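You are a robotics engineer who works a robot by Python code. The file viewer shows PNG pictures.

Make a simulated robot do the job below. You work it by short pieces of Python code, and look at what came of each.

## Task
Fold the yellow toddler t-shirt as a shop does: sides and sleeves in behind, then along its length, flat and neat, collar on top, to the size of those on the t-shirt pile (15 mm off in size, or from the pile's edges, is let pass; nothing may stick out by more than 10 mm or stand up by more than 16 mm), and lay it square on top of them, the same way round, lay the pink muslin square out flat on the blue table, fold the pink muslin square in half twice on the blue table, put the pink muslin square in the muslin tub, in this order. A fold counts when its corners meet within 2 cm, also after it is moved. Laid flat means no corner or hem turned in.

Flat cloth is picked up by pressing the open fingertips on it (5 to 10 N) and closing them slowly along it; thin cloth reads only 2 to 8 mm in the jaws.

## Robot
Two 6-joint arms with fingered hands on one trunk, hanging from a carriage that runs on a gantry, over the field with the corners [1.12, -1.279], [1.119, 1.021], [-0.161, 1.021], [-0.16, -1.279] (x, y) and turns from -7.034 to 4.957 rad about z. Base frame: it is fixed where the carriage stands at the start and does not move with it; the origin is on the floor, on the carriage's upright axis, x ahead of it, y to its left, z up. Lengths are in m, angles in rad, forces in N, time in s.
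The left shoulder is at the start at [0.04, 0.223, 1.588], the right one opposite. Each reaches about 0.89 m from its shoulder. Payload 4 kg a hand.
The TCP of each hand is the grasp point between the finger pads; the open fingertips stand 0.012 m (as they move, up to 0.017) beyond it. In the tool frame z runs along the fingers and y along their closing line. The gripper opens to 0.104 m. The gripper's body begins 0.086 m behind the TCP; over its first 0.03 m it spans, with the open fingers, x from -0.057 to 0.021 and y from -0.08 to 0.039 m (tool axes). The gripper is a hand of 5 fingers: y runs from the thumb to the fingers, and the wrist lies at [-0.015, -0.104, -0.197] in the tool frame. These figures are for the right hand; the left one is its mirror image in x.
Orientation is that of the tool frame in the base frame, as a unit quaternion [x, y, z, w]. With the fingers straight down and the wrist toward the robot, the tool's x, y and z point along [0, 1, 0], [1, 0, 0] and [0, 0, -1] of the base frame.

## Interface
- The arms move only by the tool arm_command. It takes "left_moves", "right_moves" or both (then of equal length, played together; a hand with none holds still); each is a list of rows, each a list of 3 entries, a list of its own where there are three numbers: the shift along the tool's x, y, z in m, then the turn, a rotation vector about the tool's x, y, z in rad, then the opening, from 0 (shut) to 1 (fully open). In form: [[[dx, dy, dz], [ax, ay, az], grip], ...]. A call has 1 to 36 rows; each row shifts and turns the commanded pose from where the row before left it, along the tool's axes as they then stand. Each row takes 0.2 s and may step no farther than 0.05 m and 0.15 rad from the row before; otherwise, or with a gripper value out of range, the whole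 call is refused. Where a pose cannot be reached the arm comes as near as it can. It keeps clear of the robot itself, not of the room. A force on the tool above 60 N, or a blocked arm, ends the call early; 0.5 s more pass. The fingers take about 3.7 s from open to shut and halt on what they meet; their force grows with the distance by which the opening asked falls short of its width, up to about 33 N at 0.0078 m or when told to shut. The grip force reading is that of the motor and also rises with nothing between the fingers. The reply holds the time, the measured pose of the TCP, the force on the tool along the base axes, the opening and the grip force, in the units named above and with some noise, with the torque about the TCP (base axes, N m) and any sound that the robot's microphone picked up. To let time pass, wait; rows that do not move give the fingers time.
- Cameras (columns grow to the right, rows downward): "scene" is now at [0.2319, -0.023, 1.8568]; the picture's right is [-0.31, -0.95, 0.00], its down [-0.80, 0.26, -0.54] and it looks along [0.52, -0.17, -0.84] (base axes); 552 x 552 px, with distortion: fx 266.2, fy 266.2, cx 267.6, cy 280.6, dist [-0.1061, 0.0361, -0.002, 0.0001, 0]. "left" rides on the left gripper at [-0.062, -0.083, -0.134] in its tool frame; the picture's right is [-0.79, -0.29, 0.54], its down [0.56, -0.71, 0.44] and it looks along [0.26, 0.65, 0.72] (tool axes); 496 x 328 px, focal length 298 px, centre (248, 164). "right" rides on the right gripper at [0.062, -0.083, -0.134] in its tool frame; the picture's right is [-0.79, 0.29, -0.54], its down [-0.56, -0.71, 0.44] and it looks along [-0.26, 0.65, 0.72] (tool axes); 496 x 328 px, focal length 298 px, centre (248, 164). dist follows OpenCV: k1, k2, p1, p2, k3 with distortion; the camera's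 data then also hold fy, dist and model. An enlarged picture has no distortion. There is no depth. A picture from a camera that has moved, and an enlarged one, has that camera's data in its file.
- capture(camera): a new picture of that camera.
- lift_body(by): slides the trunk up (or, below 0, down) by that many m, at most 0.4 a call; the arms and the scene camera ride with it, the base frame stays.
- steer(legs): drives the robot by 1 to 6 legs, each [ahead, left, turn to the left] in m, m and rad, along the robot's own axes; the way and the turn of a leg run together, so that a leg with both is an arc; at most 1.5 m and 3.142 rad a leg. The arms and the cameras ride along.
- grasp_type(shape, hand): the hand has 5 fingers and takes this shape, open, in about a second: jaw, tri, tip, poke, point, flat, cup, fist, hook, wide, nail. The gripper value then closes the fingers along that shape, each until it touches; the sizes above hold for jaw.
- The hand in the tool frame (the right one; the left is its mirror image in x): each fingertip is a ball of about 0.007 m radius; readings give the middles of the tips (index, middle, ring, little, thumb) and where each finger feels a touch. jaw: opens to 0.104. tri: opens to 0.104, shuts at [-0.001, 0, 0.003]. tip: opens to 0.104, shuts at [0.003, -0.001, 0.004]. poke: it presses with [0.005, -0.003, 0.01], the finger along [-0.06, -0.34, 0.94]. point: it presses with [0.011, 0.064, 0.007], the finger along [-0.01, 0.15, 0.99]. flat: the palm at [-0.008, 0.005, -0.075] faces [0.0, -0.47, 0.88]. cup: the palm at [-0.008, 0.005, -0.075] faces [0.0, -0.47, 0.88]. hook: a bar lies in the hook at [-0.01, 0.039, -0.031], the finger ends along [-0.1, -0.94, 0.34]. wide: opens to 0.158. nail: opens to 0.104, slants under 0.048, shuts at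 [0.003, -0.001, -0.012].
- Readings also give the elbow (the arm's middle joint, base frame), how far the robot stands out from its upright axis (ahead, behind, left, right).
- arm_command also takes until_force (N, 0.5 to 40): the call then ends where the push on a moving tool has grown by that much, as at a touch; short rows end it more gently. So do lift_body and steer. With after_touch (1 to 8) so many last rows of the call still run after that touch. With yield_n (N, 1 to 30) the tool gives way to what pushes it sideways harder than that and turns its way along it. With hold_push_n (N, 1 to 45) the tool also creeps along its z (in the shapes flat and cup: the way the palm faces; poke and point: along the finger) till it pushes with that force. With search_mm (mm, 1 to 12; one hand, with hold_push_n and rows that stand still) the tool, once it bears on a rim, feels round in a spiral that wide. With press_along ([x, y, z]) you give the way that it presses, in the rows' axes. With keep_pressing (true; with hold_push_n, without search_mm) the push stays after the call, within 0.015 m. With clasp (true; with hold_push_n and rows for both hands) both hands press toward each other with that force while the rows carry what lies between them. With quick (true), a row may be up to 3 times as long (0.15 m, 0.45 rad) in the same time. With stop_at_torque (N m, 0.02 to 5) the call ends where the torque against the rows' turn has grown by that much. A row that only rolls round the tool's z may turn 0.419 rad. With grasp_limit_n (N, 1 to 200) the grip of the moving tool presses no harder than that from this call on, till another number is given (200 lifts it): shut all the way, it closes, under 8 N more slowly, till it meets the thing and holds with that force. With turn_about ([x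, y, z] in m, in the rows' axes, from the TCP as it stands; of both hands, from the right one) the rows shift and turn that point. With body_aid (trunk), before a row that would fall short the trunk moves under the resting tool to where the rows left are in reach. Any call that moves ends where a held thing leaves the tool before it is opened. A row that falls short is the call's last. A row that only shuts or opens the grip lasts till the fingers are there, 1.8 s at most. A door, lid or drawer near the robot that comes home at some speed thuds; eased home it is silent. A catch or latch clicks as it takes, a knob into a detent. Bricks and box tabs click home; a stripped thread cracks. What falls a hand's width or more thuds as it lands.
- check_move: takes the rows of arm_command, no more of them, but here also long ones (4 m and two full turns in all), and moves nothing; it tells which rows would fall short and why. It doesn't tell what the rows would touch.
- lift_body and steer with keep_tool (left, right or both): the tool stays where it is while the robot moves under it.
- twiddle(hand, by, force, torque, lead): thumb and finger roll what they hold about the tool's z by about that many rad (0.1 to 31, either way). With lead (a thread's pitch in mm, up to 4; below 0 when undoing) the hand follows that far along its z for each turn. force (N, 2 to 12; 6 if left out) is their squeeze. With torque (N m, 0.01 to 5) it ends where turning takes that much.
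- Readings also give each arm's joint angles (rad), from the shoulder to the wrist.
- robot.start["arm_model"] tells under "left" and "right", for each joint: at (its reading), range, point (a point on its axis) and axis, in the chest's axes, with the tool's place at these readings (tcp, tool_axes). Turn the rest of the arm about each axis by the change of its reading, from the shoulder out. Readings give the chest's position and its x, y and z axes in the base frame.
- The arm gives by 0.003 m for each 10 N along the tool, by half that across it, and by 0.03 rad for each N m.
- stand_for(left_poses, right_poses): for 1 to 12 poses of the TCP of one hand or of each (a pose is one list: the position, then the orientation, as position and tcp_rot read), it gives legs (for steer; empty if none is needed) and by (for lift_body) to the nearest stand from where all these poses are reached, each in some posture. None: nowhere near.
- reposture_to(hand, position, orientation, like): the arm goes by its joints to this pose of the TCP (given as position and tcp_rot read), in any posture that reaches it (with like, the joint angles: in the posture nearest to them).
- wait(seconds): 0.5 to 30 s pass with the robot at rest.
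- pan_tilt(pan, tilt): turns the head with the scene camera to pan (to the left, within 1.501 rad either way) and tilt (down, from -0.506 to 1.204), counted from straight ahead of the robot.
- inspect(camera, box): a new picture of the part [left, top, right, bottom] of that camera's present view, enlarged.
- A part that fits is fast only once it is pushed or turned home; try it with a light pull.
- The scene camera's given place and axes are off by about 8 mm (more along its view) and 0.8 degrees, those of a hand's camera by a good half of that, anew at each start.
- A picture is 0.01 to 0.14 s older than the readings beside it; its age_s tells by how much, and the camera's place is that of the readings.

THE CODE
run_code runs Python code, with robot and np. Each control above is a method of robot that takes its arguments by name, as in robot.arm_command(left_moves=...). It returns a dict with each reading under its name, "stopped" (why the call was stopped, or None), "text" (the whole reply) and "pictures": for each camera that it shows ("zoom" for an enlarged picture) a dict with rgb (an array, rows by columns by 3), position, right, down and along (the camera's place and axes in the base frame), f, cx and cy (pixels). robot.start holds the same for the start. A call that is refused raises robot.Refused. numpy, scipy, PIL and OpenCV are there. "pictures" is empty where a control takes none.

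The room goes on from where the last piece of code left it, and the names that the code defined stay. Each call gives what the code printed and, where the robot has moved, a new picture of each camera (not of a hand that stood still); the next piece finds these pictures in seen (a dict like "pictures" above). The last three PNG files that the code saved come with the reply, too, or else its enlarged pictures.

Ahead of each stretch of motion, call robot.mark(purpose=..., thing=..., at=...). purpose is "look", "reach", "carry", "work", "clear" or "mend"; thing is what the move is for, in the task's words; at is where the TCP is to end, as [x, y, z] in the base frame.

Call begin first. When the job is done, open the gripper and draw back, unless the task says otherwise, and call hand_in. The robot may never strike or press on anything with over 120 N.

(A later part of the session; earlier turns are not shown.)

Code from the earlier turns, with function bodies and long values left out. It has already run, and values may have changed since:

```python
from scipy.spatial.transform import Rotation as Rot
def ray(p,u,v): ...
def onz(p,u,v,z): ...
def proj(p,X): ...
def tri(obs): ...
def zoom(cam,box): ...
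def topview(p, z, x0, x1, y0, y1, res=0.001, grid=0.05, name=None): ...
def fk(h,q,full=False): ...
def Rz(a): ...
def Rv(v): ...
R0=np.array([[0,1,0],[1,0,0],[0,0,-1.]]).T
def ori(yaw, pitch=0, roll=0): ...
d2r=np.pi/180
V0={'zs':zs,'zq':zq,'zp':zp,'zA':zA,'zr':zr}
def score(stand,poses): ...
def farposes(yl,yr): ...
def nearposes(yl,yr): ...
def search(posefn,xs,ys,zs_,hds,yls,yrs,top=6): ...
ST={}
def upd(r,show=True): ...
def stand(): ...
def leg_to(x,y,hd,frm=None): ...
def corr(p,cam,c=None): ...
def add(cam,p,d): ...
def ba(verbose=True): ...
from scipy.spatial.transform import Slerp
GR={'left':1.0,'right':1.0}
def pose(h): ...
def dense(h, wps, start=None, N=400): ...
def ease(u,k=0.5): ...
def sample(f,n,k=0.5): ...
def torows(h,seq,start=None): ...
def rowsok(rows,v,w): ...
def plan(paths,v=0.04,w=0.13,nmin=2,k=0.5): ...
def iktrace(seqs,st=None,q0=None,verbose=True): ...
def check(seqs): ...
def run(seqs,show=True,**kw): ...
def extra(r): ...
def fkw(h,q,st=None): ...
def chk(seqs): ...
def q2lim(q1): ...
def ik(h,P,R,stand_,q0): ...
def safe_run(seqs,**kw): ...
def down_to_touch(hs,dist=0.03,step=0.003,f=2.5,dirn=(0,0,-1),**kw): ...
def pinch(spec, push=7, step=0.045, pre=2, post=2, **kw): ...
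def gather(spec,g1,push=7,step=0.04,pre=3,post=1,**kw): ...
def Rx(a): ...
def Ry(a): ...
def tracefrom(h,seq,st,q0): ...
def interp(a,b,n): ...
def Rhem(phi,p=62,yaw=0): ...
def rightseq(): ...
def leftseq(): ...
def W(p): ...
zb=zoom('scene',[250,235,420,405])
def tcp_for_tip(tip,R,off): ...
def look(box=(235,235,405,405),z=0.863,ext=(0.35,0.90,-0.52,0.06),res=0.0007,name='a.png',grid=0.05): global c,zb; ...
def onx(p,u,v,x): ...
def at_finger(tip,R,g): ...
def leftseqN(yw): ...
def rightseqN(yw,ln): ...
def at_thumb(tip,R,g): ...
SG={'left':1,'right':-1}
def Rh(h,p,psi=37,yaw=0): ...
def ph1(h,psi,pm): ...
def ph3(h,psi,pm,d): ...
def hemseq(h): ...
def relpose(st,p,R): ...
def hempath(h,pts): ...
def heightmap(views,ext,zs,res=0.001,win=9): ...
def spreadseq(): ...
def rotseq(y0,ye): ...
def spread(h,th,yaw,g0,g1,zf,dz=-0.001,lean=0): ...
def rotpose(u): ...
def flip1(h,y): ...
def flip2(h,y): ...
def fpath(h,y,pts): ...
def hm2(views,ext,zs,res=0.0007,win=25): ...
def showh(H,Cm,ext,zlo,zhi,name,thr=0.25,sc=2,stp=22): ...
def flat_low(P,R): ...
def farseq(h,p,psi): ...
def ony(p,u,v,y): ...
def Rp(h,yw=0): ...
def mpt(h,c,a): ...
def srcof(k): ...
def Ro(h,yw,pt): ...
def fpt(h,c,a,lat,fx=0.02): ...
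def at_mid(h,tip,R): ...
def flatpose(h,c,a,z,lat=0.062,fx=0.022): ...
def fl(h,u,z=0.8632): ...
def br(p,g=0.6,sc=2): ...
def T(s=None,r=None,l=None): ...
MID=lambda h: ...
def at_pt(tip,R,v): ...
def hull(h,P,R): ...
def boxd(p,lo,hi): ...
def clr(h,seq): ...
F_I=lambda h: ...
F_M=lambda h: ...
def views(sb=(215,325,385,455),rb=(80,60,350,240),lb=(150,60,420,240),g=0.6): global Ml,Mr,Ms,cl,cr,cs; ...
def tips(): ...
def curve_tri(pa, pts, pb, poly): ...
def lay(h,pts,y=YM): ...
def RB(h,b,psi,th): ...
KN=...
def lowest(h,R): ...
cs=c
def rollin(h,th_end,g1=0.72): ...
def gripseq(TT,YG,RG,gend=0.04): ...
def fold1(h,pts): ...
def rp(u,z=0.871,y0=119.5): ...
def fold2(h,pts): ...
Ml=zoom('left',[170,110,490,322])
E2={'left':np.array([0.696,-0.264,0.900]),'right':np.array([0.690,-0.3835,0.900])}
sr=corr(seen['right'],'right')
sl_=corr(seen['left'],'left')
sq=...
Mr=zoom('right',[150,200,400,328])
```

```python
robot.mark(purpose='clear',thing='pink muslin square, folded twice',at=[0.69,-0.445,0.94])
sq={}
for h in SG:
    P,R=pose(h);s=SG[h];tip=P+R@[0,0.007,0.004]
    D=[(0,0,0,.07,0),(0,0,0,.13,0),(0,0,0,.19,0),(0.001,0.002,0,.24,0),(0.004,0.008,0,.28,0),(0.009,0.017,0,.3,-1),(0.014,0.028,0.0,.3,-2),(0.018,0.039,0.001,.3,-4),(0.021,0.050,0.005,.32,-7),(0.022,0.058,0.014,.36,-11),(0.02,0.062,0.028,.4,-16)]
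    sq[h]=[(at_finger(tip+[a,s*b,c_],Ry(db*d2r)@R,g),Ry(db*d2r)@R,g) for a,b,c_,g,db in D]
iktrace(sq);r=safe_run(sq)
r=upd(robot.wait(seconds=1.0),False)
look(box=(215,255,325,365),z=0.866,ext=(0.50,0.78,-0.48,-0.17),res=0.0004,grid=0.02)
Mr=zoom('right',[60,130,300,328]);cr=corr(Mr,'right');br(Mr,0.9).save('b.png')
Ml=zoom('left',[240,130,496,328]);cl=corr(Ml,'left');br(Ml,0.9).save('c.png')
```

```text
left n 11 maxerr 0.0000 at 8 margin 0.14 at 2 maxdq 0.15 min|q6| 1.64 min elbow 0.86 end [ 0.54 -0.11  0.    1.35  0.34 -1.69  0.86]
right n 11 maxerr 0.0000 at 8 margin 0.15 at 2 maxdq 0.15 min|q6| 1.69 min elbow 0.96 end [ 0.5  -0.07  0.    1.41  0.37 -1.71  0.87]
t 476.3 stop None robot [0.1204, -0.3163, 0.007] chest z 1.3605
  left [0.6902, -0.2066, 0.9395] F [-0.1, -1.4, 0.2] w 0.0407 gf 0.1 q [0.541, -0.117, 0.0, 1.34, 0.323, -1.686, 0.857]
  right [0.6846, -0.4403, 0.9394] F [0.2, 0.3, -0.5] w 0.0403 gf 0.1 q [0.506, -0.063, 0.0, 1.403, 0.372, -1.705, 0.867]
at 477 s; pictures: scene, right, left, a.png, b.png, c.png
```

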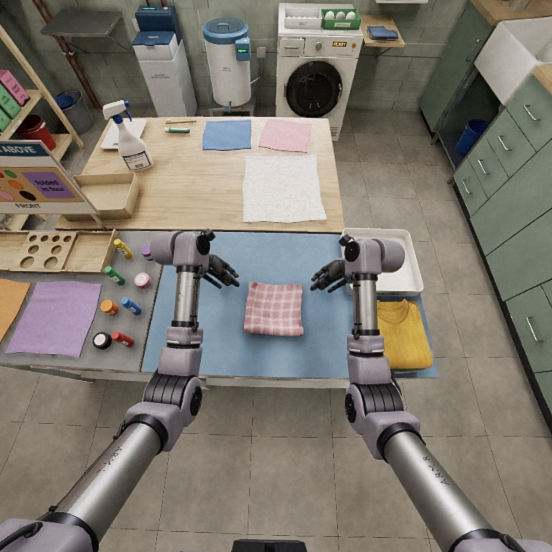

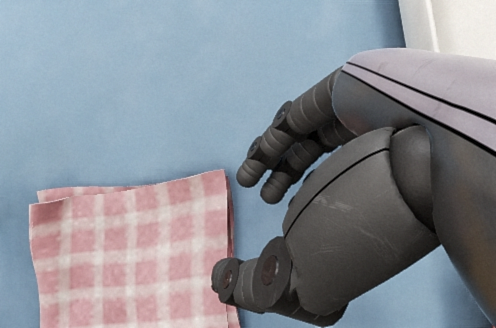

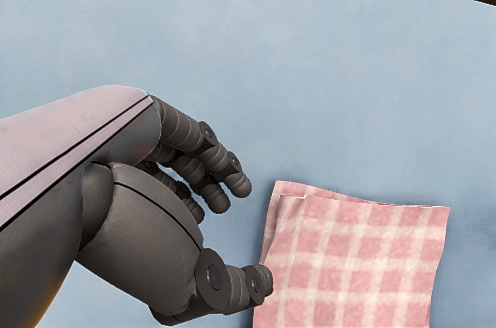

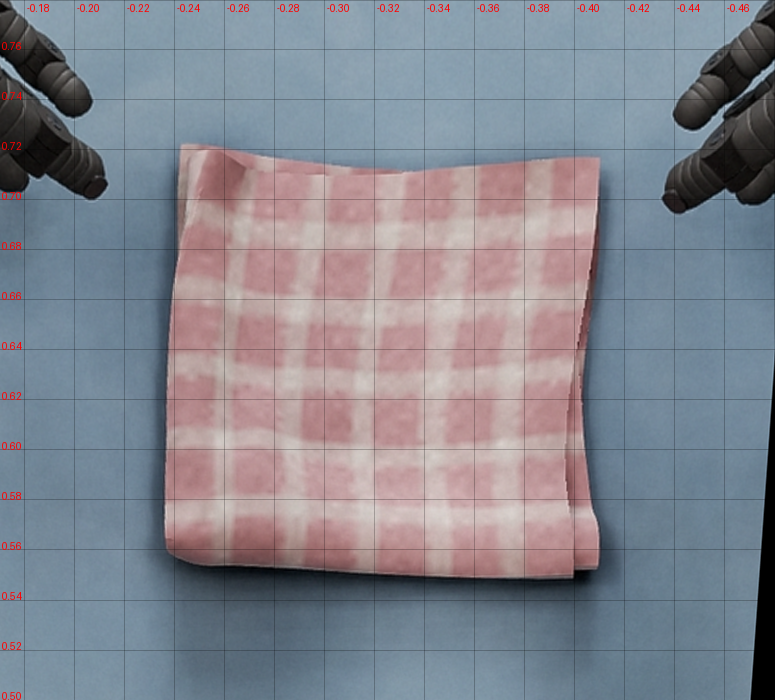

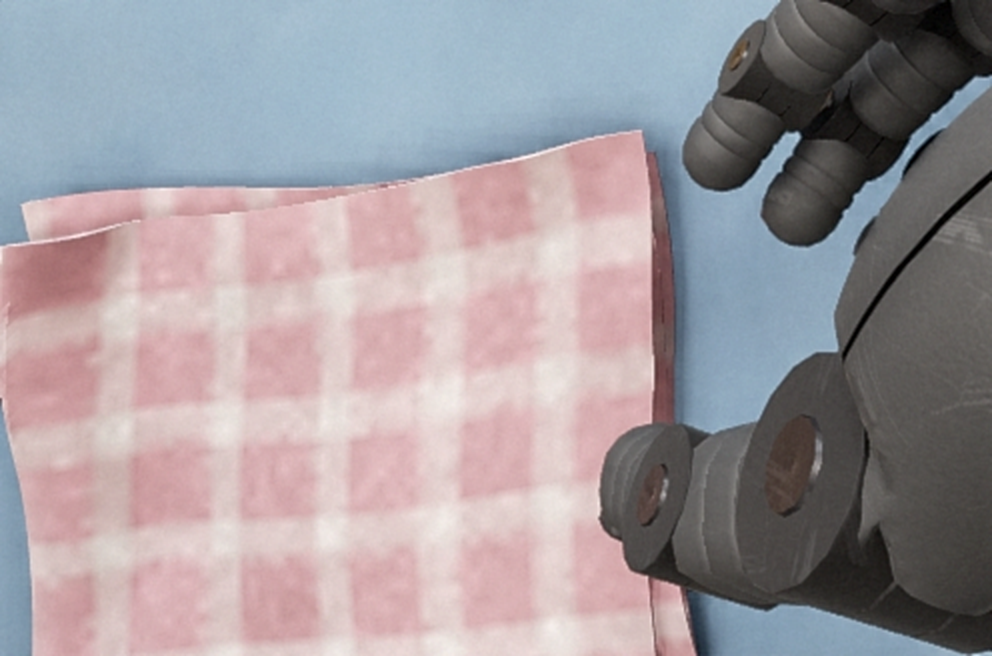

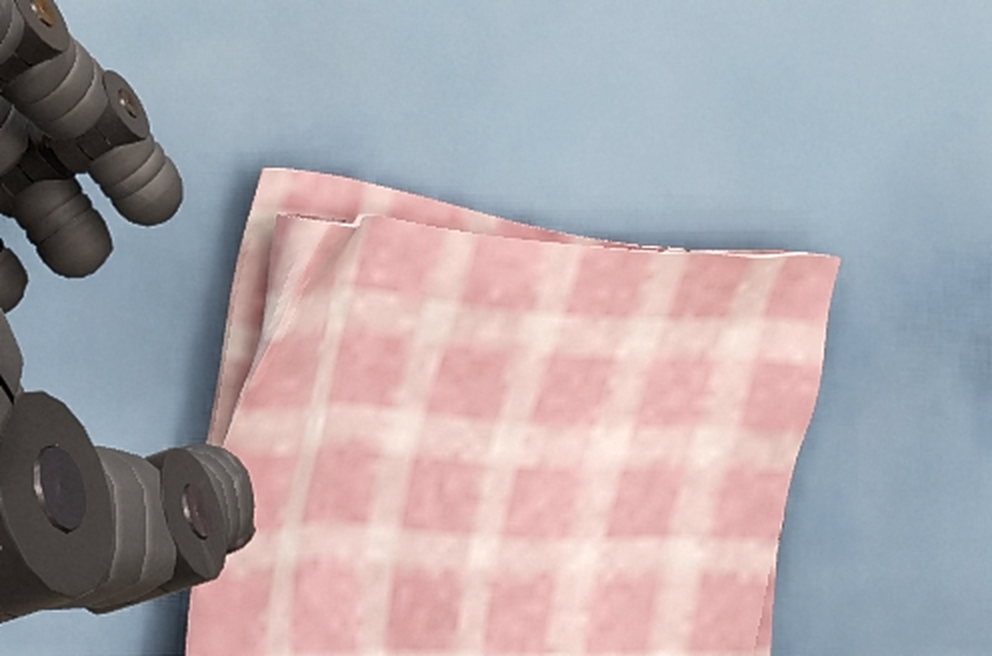

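```python
yc=-0.3235
def Rv_(h,yw=86,pt=0.5): return ori(-SG[h]*yw*d2r,pt*d2r)
for yw in (80,90):
  for lat in (0.058,0.064):
    print(yw,lat,[tracefrom(h,[(at_pt([x,yc+SG[h]*lat,z],Rv_(h,yw),F_M(h)),Rv_(h,yw),1) for x,z in[(0.675,0.90),(0.675,0.871),(0.59,0.871),(0.51,0.871),(0.51,0.90)]],stand(),[0.4,-0.1,0,1.4,0.6,-1.7,-1.2])[1].round(2) for h in SG])
cb=corr(V0['t5'],'scene')
# tub rim seen earlier from two places
print('rim',[onz(cb,u,v,0.907).round(3) for u,v in[(30,160),(265,103),(413,305),(145,380)]])
Mt=zoom('scene',[330,215,435,310]);ct=corr(Mt,'scene');br(Mt,1.0).save('a.png')
```

```text
80 0.058 [array([ 0.1 ,  0.1 ,  0.01, -0.05, -0.07]), array([0.14, 0.14, 0.07, 0.02, 0.01])]
80 0.064 [array([ 0.11,  0.11,  0.03, -0.03, -0.05]), array([0.16, 0.16, 0.09, 0.05, 0.04])]
90 0.058 [array([ 0.15,  0.15,  0.04, -0.02, -0.04]), array([0.19, 0.19, 0.1 , 0.05, 0.03])]
90 0.064 [array([ 0.16,  0.16,  0.06,  0.  , -0.01]), array([0.2 , 0.2 , 0.12, 0.07, 0.03])]
rim [array([ 0.912, -0.557,  0.907]), array([ 0.913, -0.774,  0.907]), array([ 0.695, -0.779,  0.907]), array([ 0.692, -0.55 ,  0.907])]
at 477 s; pictures: a.png
```

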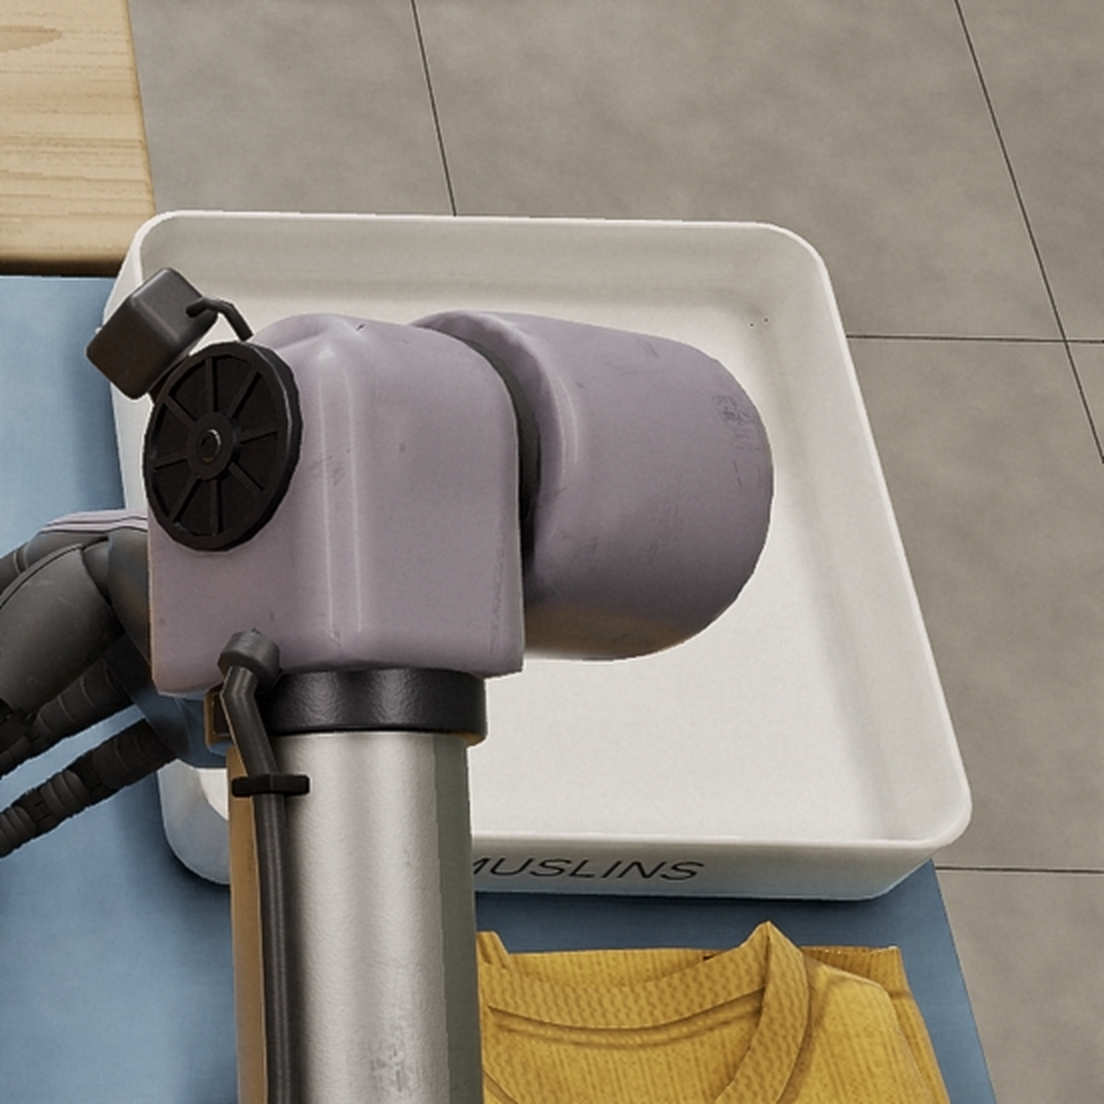

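```python
r=robot.capture(camera='scene')
from PIL import Image
p=r['pictures']['scene']
Image.fromarray(p['rgb']).resize((1104,1104),Image.LANCZOS).save('a.png')
print(r['text'][:2500])
```

```text
taken
at 477 s; pictures: a.png
```

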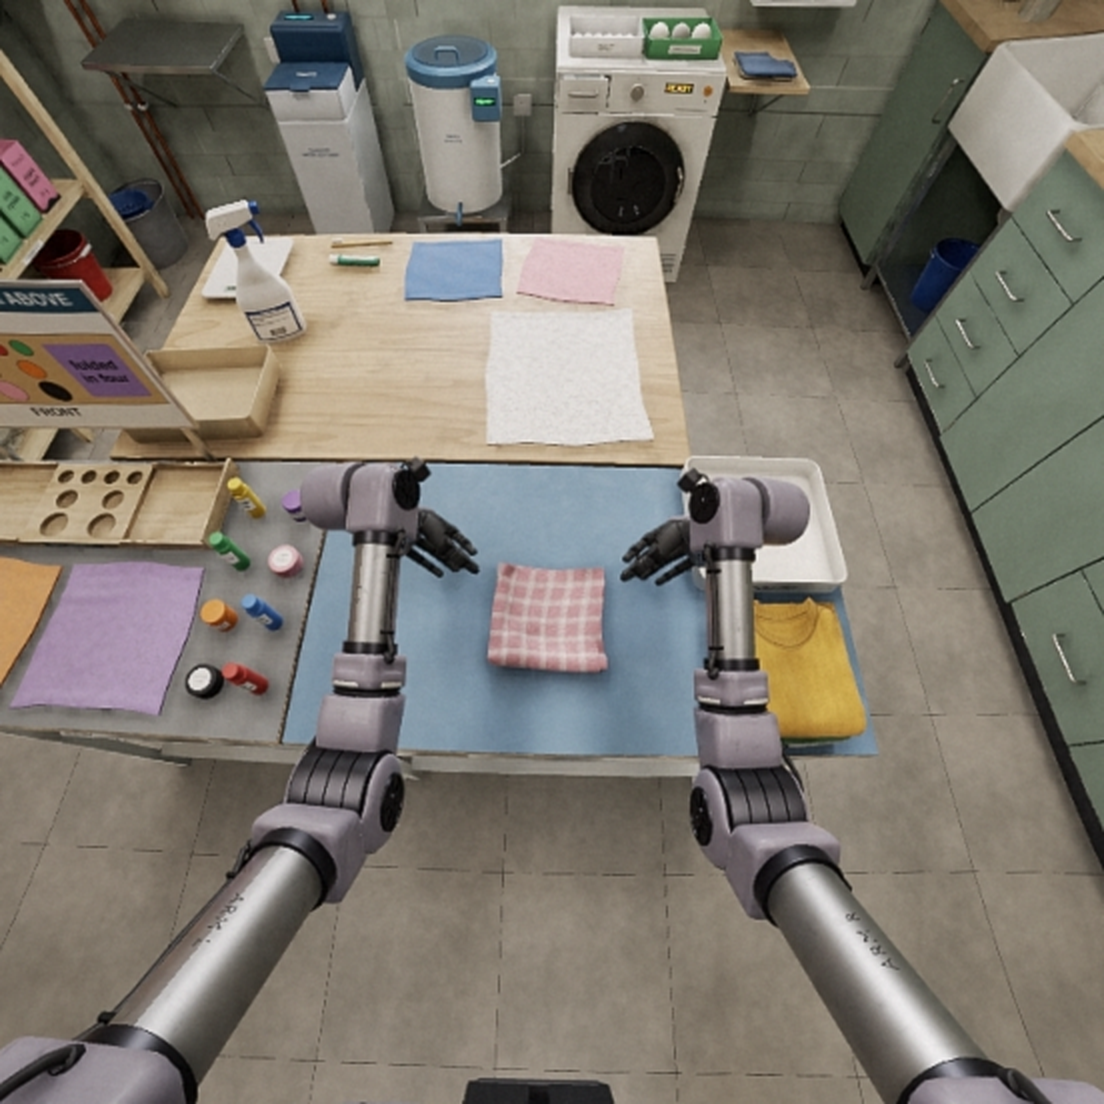

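```python
print(SG,GR,R0,KN)
print({k:ST[k] for k in ['left_position','right_position','left_joint angles','right_joint angles','robot x, y, heading','chest position','trunk travel left (down, up)']})
look(box=(225,205,445,405),z=0.865,ext=(0.38,0.95,-0.85,-0.1),res=0.0007)
br(zb,0.8).save('b.png')
```

```text
{'left': 1, 'right': -1} {'left': 0.4, 'right': 0.4} [[ 0.  1.  0.]
 [ 1.  0.  0.]
 [ 0.  0. -1.]] [[ 0.012  0.036 -0.03 ]
 [-0.01   0.04  -0.028]
 [-0.03   0.036 -0.032]
 [-0.05   0.03  -0.04 ]
 [-0.045  0.009 -0.012]
 [-0.026  0.008  0.   ]
 [-0.01   0.007  0.004]
 [-0.05   0.03  -0.075]
 [ 0.012  0.03  -0.075]]
{'left_position': [0.6901, -0.2067, 0.9391], 'right_position': [0.6844, -0.4403, 0.939], 'left_joint angles': [0.543, -0.115, 0.0, 1.337, 0.326, -1.688, 0.857], 'right_joint angles': [0.508, -0.061, 0.0, 1.4, 0.374, -1.705, 0.867], 'robot x, y, heading': [0.1204, -0.3164, 0.007], 'chest position': [0.1189, -0.3152, 1.3605], 'trunk travel left (down, up)': [-0.533, 0.267]}
at 477 s; pictures: a.png, b.png
```

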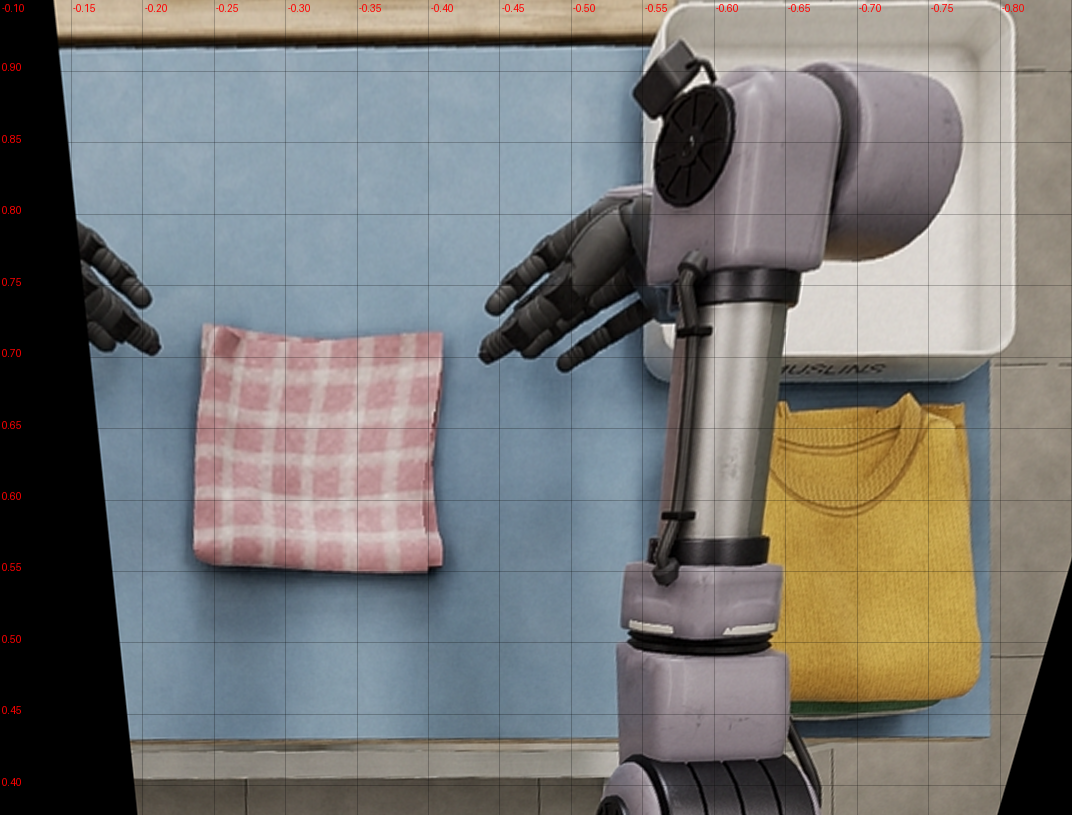

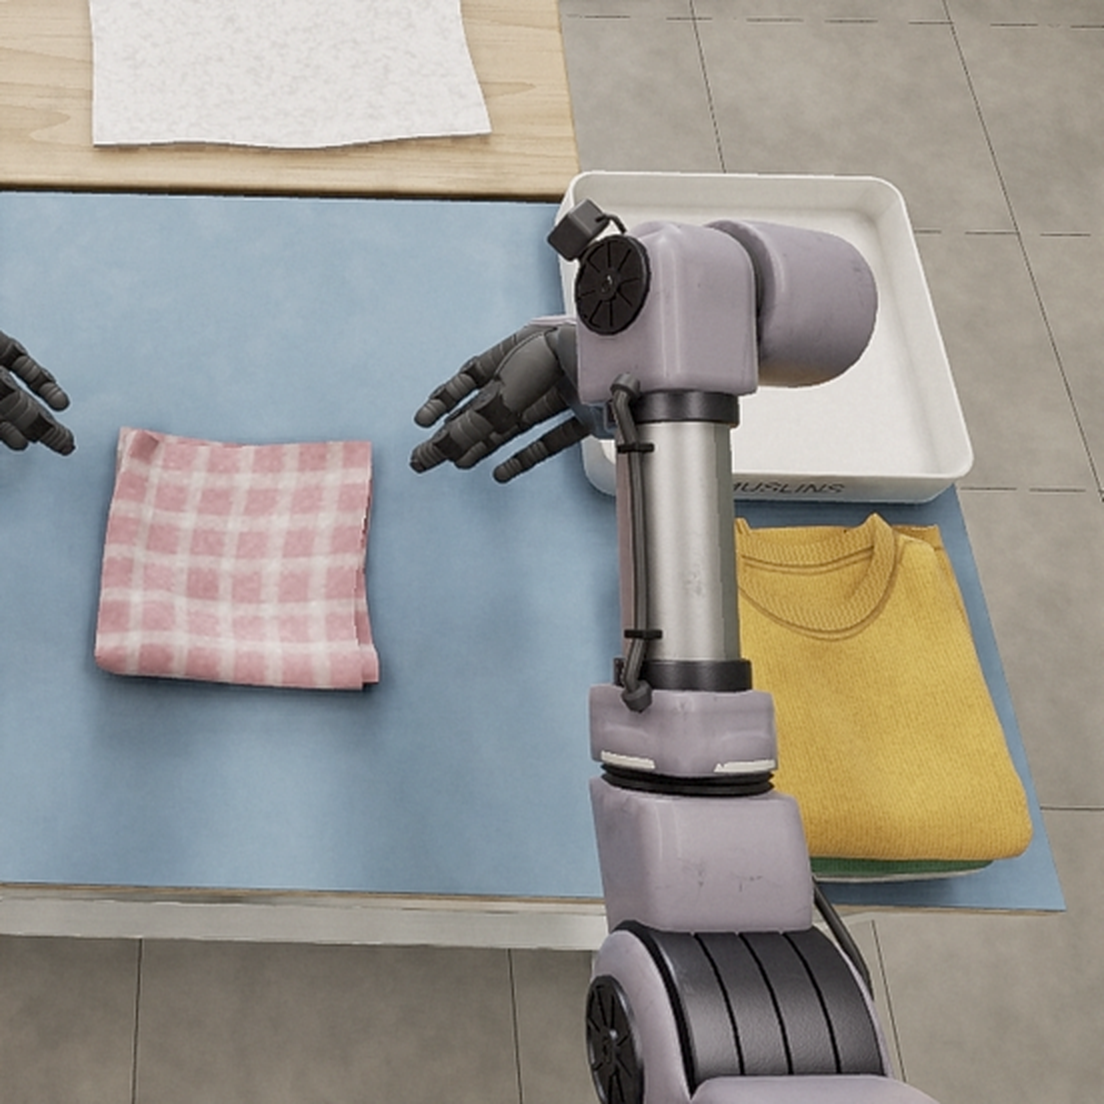

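```python
yc=-0.3235
for h in SG:
    P,R=pose(h);print(h,'angle to vertical',Rot.from_matrix(Rv_(h,90)@R.T).as_rotvec().round(2),R.round(2).tolist())
def dragplan(yw,pt,lat,st=None,x0=0.675,dx=0.164):
    out={};
    paths={}
    for h in SG:
        R=Rv_(h,yw,pt);la=lat[h] if isinstance(lat,dict) else lat
        p=at_pt([x0,yc+SG[h]*la,0.887],R,F_M(h))
        paths[h]=[(p+[0.002,SG[h]*0.012,0.035],Slerp([0,1],Rot.from_matrix([pose(h)[1],R]))(0.8).as_matrix(),0.95),(p,R,1)]
    s=plan(paths)
    full={}
    for h in SG:
        p,R,g=s[h][-1]
        full[h]=s[h]+[(p+[0,0,-0.016],R,1)]+[(p+[-dx*(i+1)/10,0,-0.016],R,1) for i in range(10)]
    return s,full
for yw,pt,lat in [(90,0.5,0.064),(86,0.5,0.064),(80,0.5,0.064),(90,3,0.064),(95,0.5,0.064)]:
    s,full=dragplan(yw,pt,lat);print(yw,pt,lat);iktrace(full)
    for h in SG:
        Q,M=tracefrom(h,full[h],stand(),ST[h+'_joint angles']);print('   ',h,M.round(2))
```

```text
left angle to vertical [ 0.07 -1.11 -1.98] [[-0.64, 0.69, -0.33], [0.65, 0.26, -0.72], [-0.41, -0.67, -0.61]]
right angle to vertical [-0.07 -1.1   1.98] [[0.64, 0.7, -0.32], [0.64, -0.26, 0.72], [0.42, -0.67, -0.62]]
90 0.5 0.064
left n 33 maxerr 0.0000 at 32 margin 0.00 at 32 maxdq 0.13 min|q6| 1.67 min elbow 1.20 end [ 0.05 -0.19  0.    1.89  0.49 -1.9  -1.39]
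right n 33 maxerr 0.0000 at 32 margin 0.07 at 32 maxdq 0.13 min|q6| 1.68 min elbow 1.23 end [ 0.04 -0.12  0.    1.92  0.57 -1.89 -1.36]
    left [0.17 0.17 0.18 0.19 0.19 0.2  0.2  0.21 0.21 0.21 0.22 0.22 0.21 0.21 0.21 0.21 0.2  0.19 0.19 0.18 0.17 0.16 0.16 0.14 0.11 0.09 0.08 0.06 0.05 0.03 0.02
 0.01 0.  ]
    right [0.2  0.21 0.22 0.22 0.23 0.24 0.25 0.25 0.26 0.26 0.26 0.26 0.26 0.26 0.26 0.25 0.24 0.24 0.23 0.22 0.21 0.2  0.2  0.18 0.16 0.14 0.13 0.12 0.11 0.1  0.09
 0.08 0.07]
86 0.5 0.064
left n 33 maxerr 0.0000 at 31 margin -0.01 at 32 maxdq 0.12 min|q6| 1.67 min elbow 1.26 end [ 0.02 -0.2   0.    1.93  0.47 -1.87 -1.35]
right n 33 maxerr 0.0000 at 30 margin 0.07 at 32 maxdq 0.12 min|q6| 1.68 min elbow 1.29 end [ 0.01 -0.13  0.    1.95  0.55 -1.86 -1.31]
    left [ 0.16  0.17  0.17  0.18  0.18  0.19  0.19  0.2   0.2   0.2   0.2   0.2   0.2   0.19  0.19  0.19  0.18  0.18  0.17  0.16  0.15  0.14  0.15  0.12  0.1   0.08
  0.07  0.05  0.04  0.03  0.02  0.01 -0.01]
    right [0.2  0.21 0.21 0.22 0.22 0.23 0.23 0.24 0.24 0.24 0.24 0.24 0.24 0.24 0.24 0.23 0.23 0.22 0.21 0.2  0.19 0.19 0.19 0.16 0.14 0.13 0.12 0.11 0.1  0.09 0.08
 0.08 0.07]
80 0.5 0.064
left n 32 maxerr 0.0000 at 22 margin -0.03 at 31 maxdq 0.12 min|q6| 1.64 min elbow 1.34 end [-0.03 -0.22  0.    1.98  0.44 -1.82 -1.29]
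right n 32 maxerr 0.0000 at 22 margin 0.05 at 31 maxdq 0.12 min|q6| 1.65 min elbow 1.38 end [-0.04 -0.15  0.    2.    0.51 -1.8  -1.24]
    left [ 0.16  0.17  0.17  0.17  0.17  0.17  0.17  0.17  0.17  0.17  0.17  0.17  0.16  0.16  0.16  0.15  0.14  0.14  0.13  0.12  0.11  0.11  0.09  0.08  0.06  0.05
  0.03  0.02  0.01 -0.   -0.01 -0.03]
    right [0.2  0.2  0.21 0.21 0.21 0.22 0.22 0.22 0.22 0.22 0.22 0.21 0.21 0.21 0.2  0.2  0.19 0.18 0.17 0.16 0.16 0.16 0.14 0.13 0.11 0.1  0.09 0.08 0.07 0.07 0.06
 0.05]
90 3 0.064
left n 33 maxerr 0.0000 at 32 margin 0.04 at 32 maxdq 0.13 min|q6| 1.66 min elbow 1.19 end [ 0.04 -0.15  0.    1.89  0.58 -1.88 -1.38]
right n 33 maxerr 0.0000 at 22 margin 0.11 at 32 maxdq 0.13 min|q6| 1.67 min elbow 1.21 end [ 0.03 -0.08  0.    1.91  0.65 -1.87 -1.34]
    left [0.17 0.17 0.18 0.19 0.19 0.2  0.21 0.21 0.22 0.22 0.22 0.22 0.22 0.22 0.22 0.22 0.22 0.21 0.2  0.2  0.19 0.18 0.19 0.16 0.14 0.12 0.1  0.09 0.08 0.07 0.06
 0.05 0.04]
    right [0.2  0.21 0.22 0.22 0.23 0.24 0.25 0.25 0.26 0.26 0.27 0.27 0.27 0.27 0.27 0.27 0.26 0.26 0.25 0.24 0.23 0.22 0.23 0.2  0.18 0.17 0.16 0.15 0.14 0.13 0.12
 0.12 0.11]
95 0.5 0.064
left n 34 maxerr 0.0000 at 31 margin 0.01 at 33 maxdq 0.12 min|q6| 1.67 min elbow 1.11 end [ 0.09 -0.19  0.    1.85  0.51 -1.95 -1.46]
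right n 34 maxerr 0.0000 at 32 margin 0.07 at 33 maxdq 0.13 min|q6| 1.68 min elbow 1.14 end [ 0.08 -0.12  0.    1.87  0.58 -1.94 -1.42]
    left [0.17 0.17 0.18 0.19 0.2  0.21 0.22 0.22 0.23 0.23 0.24 0.24 0.24 0.24 0.23 0.23 0.23 0.22 0.22 0.21 0.2  0.19 0.18 0.19 0.16 0.13 0.11 0.09 0.07 0.06 0.04
 0.03 0.02 0.01]
    right [0.2  0.21 0.22 0.23 0.24 0.25 0.26 0.26 0.27 0.27 0.28 0.28 0.28 0.28 0.27 0.25 0.24 0.23 0.22 0.23 0.23 0.23 0.22 0.22 0.2  0.18 0.15 0.14 0.13 0.11 0.1
 0.09 0.08 0.07]
at 477 s; pictures: none, as the robot has not moved
```

```python
s,full=dragplan(90,1.2,{'left':0.068,'right':0.063})
iktrace(full)
for h in SG:
    Q,M=tracefrom(h,full[h],stand(),ST[h+'_joint angles']);print('   ',h,M[-5:].round(3))
    print([ (round(float(min((p+R@[0,-0.007-0.052*g,0.003])[2],p[2]+lowest(h,R)+0.009,(p+R@[0,0.007+0.052*g,0.004])[2])),3)) for p,R,g in s[h]])
    print([ (p+R@[0,0.007+0.052*g,0.004]).round(3).tolist() for p,R,g in s[h][::3]])
    print([ (p+R@[0,-0.007-0.052*g,0.004]).round(3).tolist() for p,R,g in s[h][::3]])
    print([ (p+R@[-SG[h]*0.062,-0.083,-0.134]).round(3).tolist() for p,R,g in full[h][::3]])
print(chk(full))
```

```text
left n 33 maxerr 0.0000 at 32 margin 0.03 at 32 maxdq 0.13 min|q6| 1.67 min elbow 1.20 end [ 0.05 -0.17  0.    1.9   0.53 -1.9  -1.38]
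right n 33 maxerr 0.0000 at 31 margin 0.08 at 32 maxdq 0.13 min|q6| 1.67 min elbow 1.22 end [ 0.04 -0.11  0.    1.92  0.58 -1.89 -1.35]
    left [0.068 0.056 0.048 0.039 0.029]
[0.918, 0.918, 0.918, 0.918, 0.918, 0.918, 0.919, 0.919, 0.92, 0.92, 0.92, 0.92, 0.92, 0.92, 0.92, 0.919, 0.918, 0.912, 0.905, 0.898, 0.891, 0.886]
[[0.708, -0.201, 0.918], [0.71, -0.198, 0.918], [0.711, -0.199, 0.919], [0.71, -0.208, 0.92], [0.703, -0.221, 0.922], [0.691, -0.235, 0.921], [0.676, -0.246, 0.907], [0.665, -0.256, 0.887]]
[[0.667, -0.214, 0.955], [0.656, -0.202, 0.954], [0.644, -0.186, 0.95], [0.636, -0.167, 0.943], [0.635, -0.15, 0.933], [0.642, -0.135, 0.923], [0.655, -0.132, 0.905], [0.665, -0.138, 0.885]]
[[0.712, -0.171, 1.104], [0.694, -0.169, 1.105], [0.669, -0.163, 1.104], [0.644, -0.154, 1.098], [0.622, -0.141, 1.087], [0.608, -0.125, 1.073], [0.603, -0.114, 1.048], [0.603, -0.111, 1.022], [0.57, -0.111, 1.006], [0.521, -0.111, 1.006], [0.472, -0.111, 1.006]]
    right [0.111 0.102 0.096 0.089 0.082]
[0.918, 0.918, 0.918, 0.918, 0.918, 0.918, 0.919, 0.919, 0.92, 0.92, 0.92, 0.92, 0.92, 0.92, 0.92, 0.919, 0.918, 0.912, 0.905, 0.898, 0.891, 0.886]
[[0.703, -0.446, 0.918], [0.706, -0.447, 0.918], [0.709, -0.444, 0.919], [0.708, -0.434, 0.921], [0.702, -0.421, 0.922], [0.691, -0.407, 0.921], [0.676, -0.396, 0.907], [0.665, -0.386, 0.887]]
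[[0.661, -0.433, 0.955], [0.652, -0.443, 0.954], [0.641, -0.458, 0.95], [0.634, -0.475, 0.943], [0.634, -0.492, 0.933], [0.642, -0.507, 0.923], [0.655, -0.51, 0.905], [0.665, -0.504, 0.885]]
[[0.705, -0.475, 1.104], [0.689, -0.477, 1.105], [0.666, -0.48, 1.104], [0.642, -0.489, 1.098], [0.621, -0.502, 1.087], [0.608, -0.518, 1.073], [0.603, -0.528, 1.048], [0.603, -0.531, 1.022], [0.57, -0.531, 1.006], [0.521, -0.531, 1.006], [0.472, -0.531, 1.006]]
['every row is in reach']
at 477 s; pictures: scene
```

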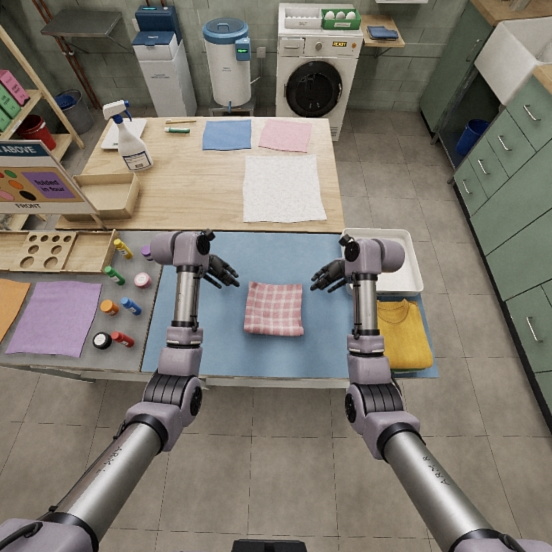

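```python
robot.mark(purpose='reach',thing='pink muslin square',at=[float(v) for v in s['right'][-1][0]-[0,0,0.016]])
r=safe_run(s)
tips()
views(sb=(205,255,355,405),rb=(0,0,496,328),lb=(0,0,496,328))
```

```text
t 482.1 stop None robot [0.1204, -0.3164, 0.007] chest z 1.3605
  left [0.6651, -0.1975, 0.8896] F [-0.3, -1.0, 0.5] w 0.104 gf 0.1 q [0.553, -0.103, 0.0, 1.234, 0.59, -1.728, -1.414]
  right [0.6652, -0.4454, 0.8895] F [-0.2, 0.5, -0.1] w 0.1028 gf 0.1 q [0.538, -0.059, 0.0, 1.265, 0.63, -1.735, -1.408]
left [[0.6541, -0.2564, 0.8878], [0.6753, -0.2566, 0.8867], [0.6961, -0.2565, 0.8912], [0.72, -0.2518, 0.9086], [0.6645, -0.1382, 0.8868]]
right [[0.6543, -0.391, 0.8868], [0.6754, -0.3861, 0.8871], [0.6963, -0.3861, 0.8911], [0.7193, -0.3922, 0.9092], [0.6646, -0.5049, 0.8853]]
at 482 s; pictures: scene, right, left, a.png, b.png, c.png
```

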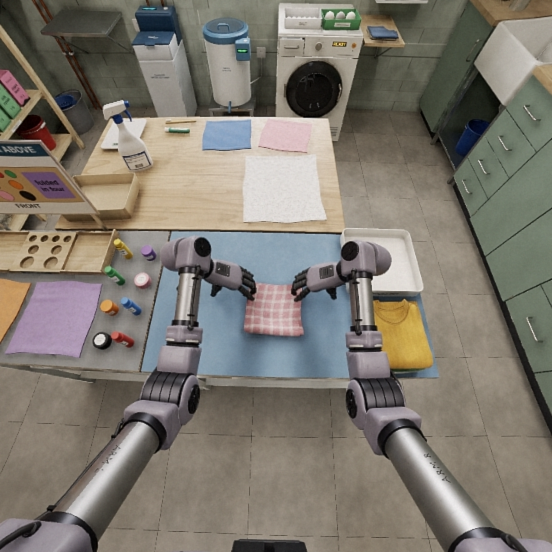

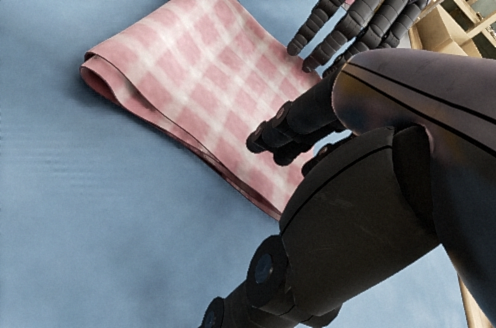

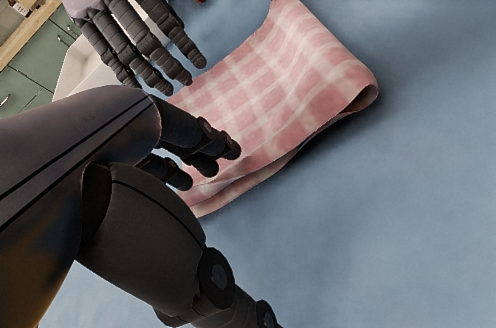

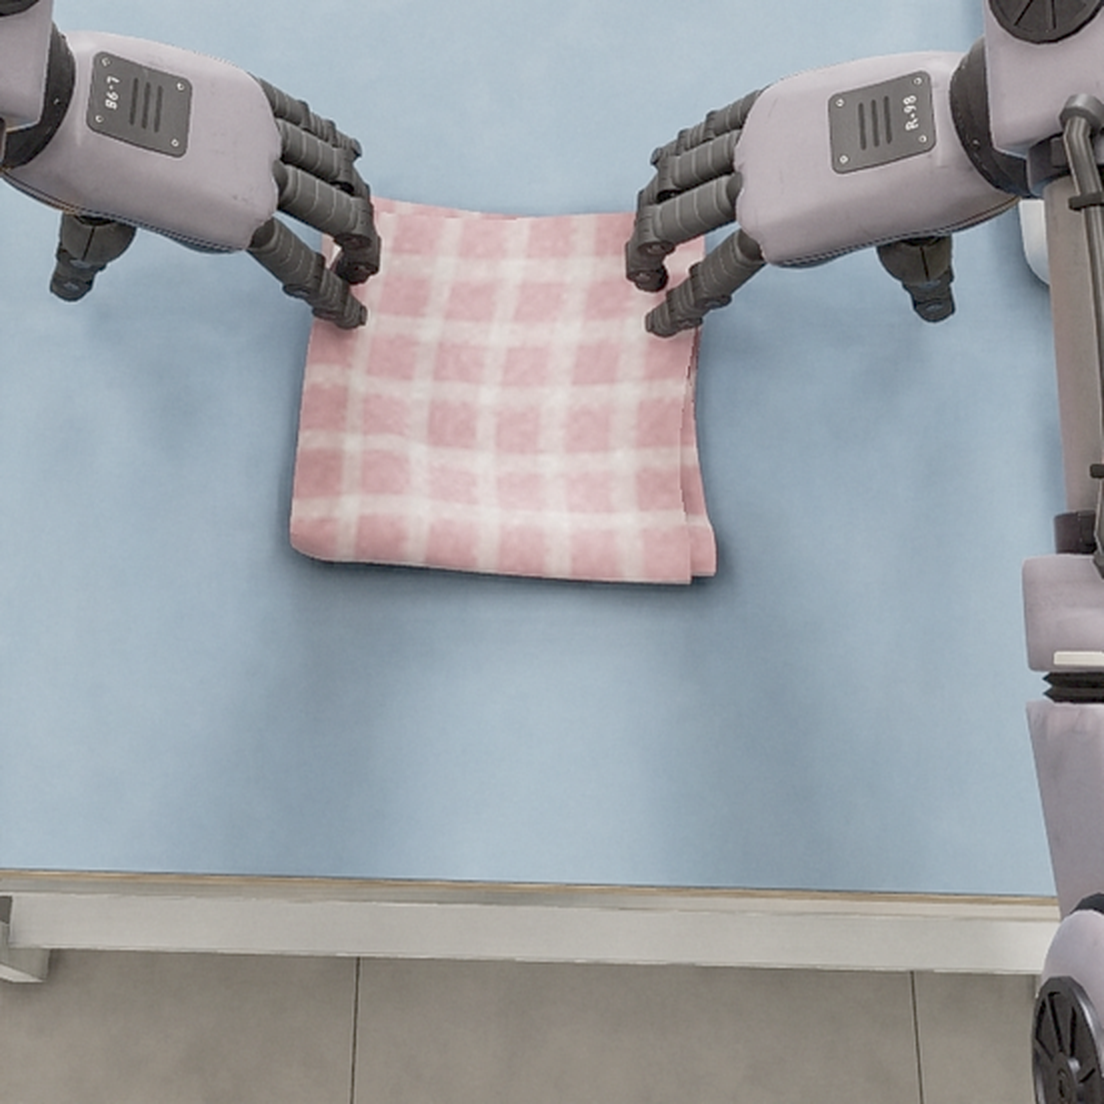

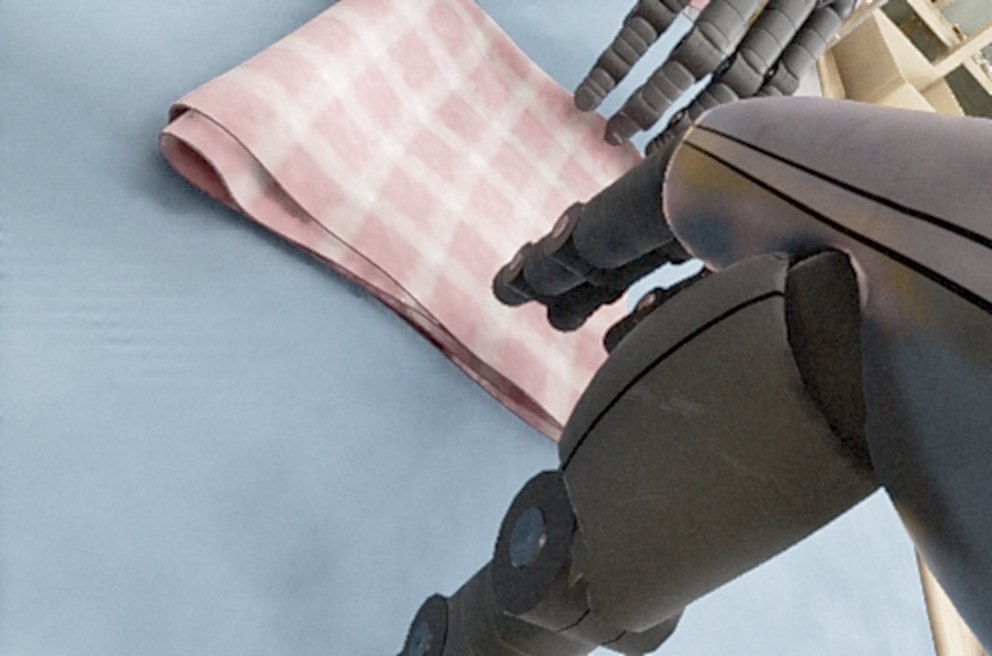

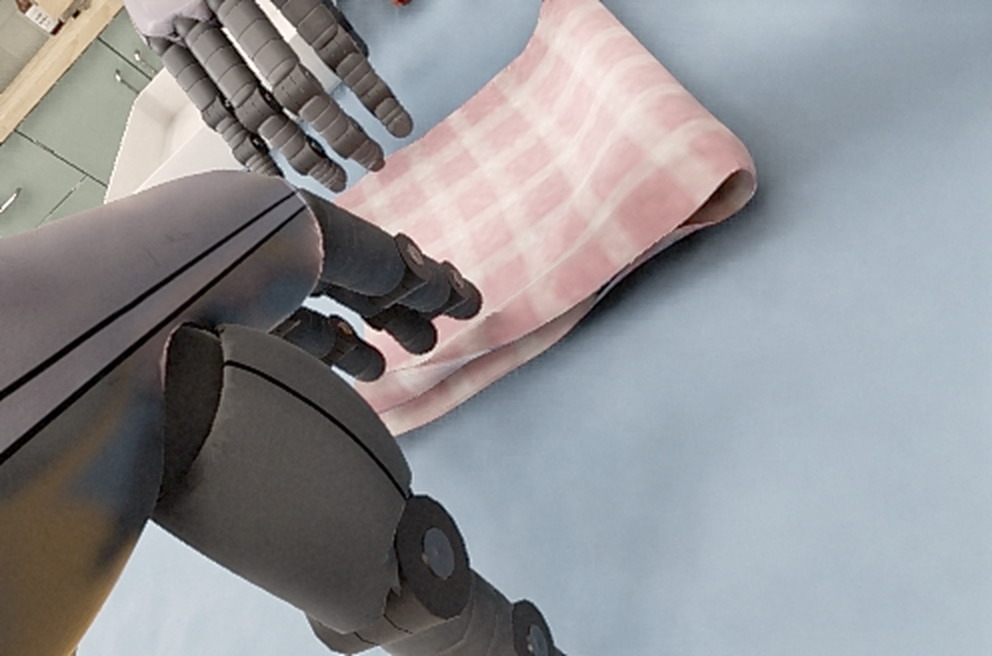

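```python
robot.mark(purpose='reach',thing='pink muslin square',at=[0.665,-0.440,0.873])
sq={}
for h in SG:
    P,R=pose(h);R=Rv_(h,90,1.0 if h=='left' else 0.6)
    dy=0.006 if h=='right' else 0.0
    sq[h]=[(P+[0.002*min(1,(i+1)/2),dy*min(1,(i+1)/2),-0.003*(i+1)],R,1) for i in range(7)]
r=run(sq,until_force=2.5);extra(r);tips()
```

```text
t 484.0 stop stopped in row 7 (right hand): the force on the tool changed by as much as was asked; the commanded pose now lies on the row's line, as far along as the tool got robot [0.1204, -0.3163, 0.007] chest z 1.3604
  left [0.6674, -0.1967, 0.8743] F [-0.2, -1.1, 1.1] w 0.104 gf 0.1 q [0.555, -0.103, 0.0, 1.183, 0.579, -1.681, -1.447]
  right [0.6672, -0.4392, 0.8735] F [0.1, 0.2, 0.9] w 0.104 gf 0.1 q [0.545, -0.077, 0.0, 1.203, 0.597, -1.688, -1.436]
   | left_fingertips: [[-0.0109, 0.0589, 0.0032], [0.0097, 0.0602, 0.004], [0.0311, 0.059, -0.0002], [0.055, 0.0546, -0.0178], [-0.0007, -0.0593, 0.0014]]
   | right_fingertips: [[0.0112, 0.0589, 0.003], [-0.0103, 0.0592, 0.0038], [-0.0312, 0.0593, -0.0001], [-0.0546, 0.0538, -0.0178], [0.0007, -0.0596, 0.0028]]
   | left joints allow a turn about the tool's z of: [0.698, -0.698]
   | right joints allow a turn about the tool's z of: [0.873, -0.698]
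   | stopped in row 7 (right hand): the force on the tool changed by as much as was asked; the commanded pose now lies on the row's line, as far along as the tool got
left [[0.6565, -0.2556, 0.8721], [0.6771, -0.257, 0.8715], [0.6985, -0.2557, 0.8758], [0.7223, -0.251, 0.8935], [0.6667, -0.1374, 0.8718]]
right [[0.6559, -0.3803, 0.8712], [0.6774, -0.3799, 0.8704], [0.6983, -0.3798, 0.8744], [0.7217, -0.3855, 0.8921], [0.6666, -0.4988, 0.87]]
at 484 s; pictures: scene, right, left
```

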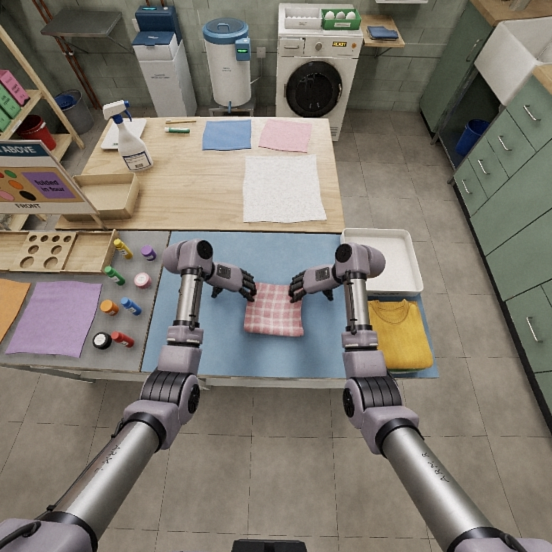

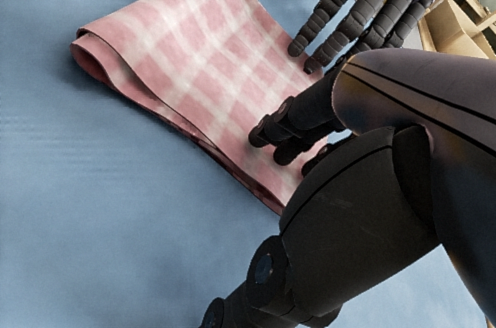

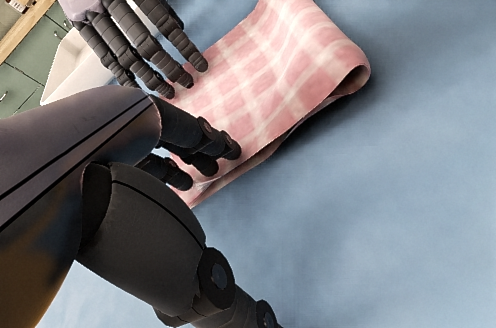

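```python
robot.mark(purpose='carry',thing='pink muslin square',at=[0.503,-0.439,0.873])
sq={}
for h in SG:
    P,R=pose(h)
    sq[h]=[(P,R,1)]*3+[(P+[-d,0,0],R,1) for d in [0.003,0.010,0.020,0.030,0.038,0.042]]
r=run(sq,hold_push_n=4);extra(r);tips()
views(sb=(205,255,355,405),rb=(40,0,340,240),lb=(140,0,440,240))
topview(cs,0.866,0.38,0.76,-0.46,-0.18,res=0.0004,name='a.png');
```

```text
t 486.3 stop None robot [0.1204, -0.3164, 0.007] chest z 1.3605
  left [0.6272, -0.1966, 0.8723] F [0.3, -0.8, 4.3] w 0.104 gf 0.1 q [0.412, -0.113, 0.0, 1.403, 0.572, -1.747, -1.414]
  right [0.6272, -0.4388, 0.8727] F [1.0, 0.4, 4.6] w 0.104 gf 0.1 q [0.403, -0.086, 0.0, 1.422, 0.597, -1.752, -1.4]
   | left_fingertips: [[-0.0109, 0.0589, 0.0032], [0.0093, 0.0591, 0.0036], [0.0311, 0.059, -0.0002], [0.055, 0.0546, -0.0178], [-0.0007, -0.0593, 0.0014]]
   | right_fingertips: [[0.0113, 0.0584, 0.0033], [-0.0099, 0.06, 0.0036], [-0.0312, 0.0593, -0.0001], [-0.0546, 0.0538, -0.0178], [0.0007, -0.0596, 0.0028]]
   | left joints allow a turn about the tool's z of: [1.571, -0.524]
   | right joints allow a turn about the tool's z of: [0.698, -0.698]
left [[0.6164, -0.2556, 0.8702], [0.6366, -0.2557, 0.87], [0.6584, -0.2555, 0.874], [0.6821, -0.2507, 0.8917], [0.6264, -0.1373, 0.8697]]
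right [[0.6159, -0.3803, 0.8705], [0.6371, -0.3787, 0.8704], [0.6584, -0.3795, 0.8742], [0.6817, -0.3854, 0.8919], [0.6265, -0.4983, 0.8687]]
at 486 s; pictures: scene, right, left, b.png, c.png, a.png
```

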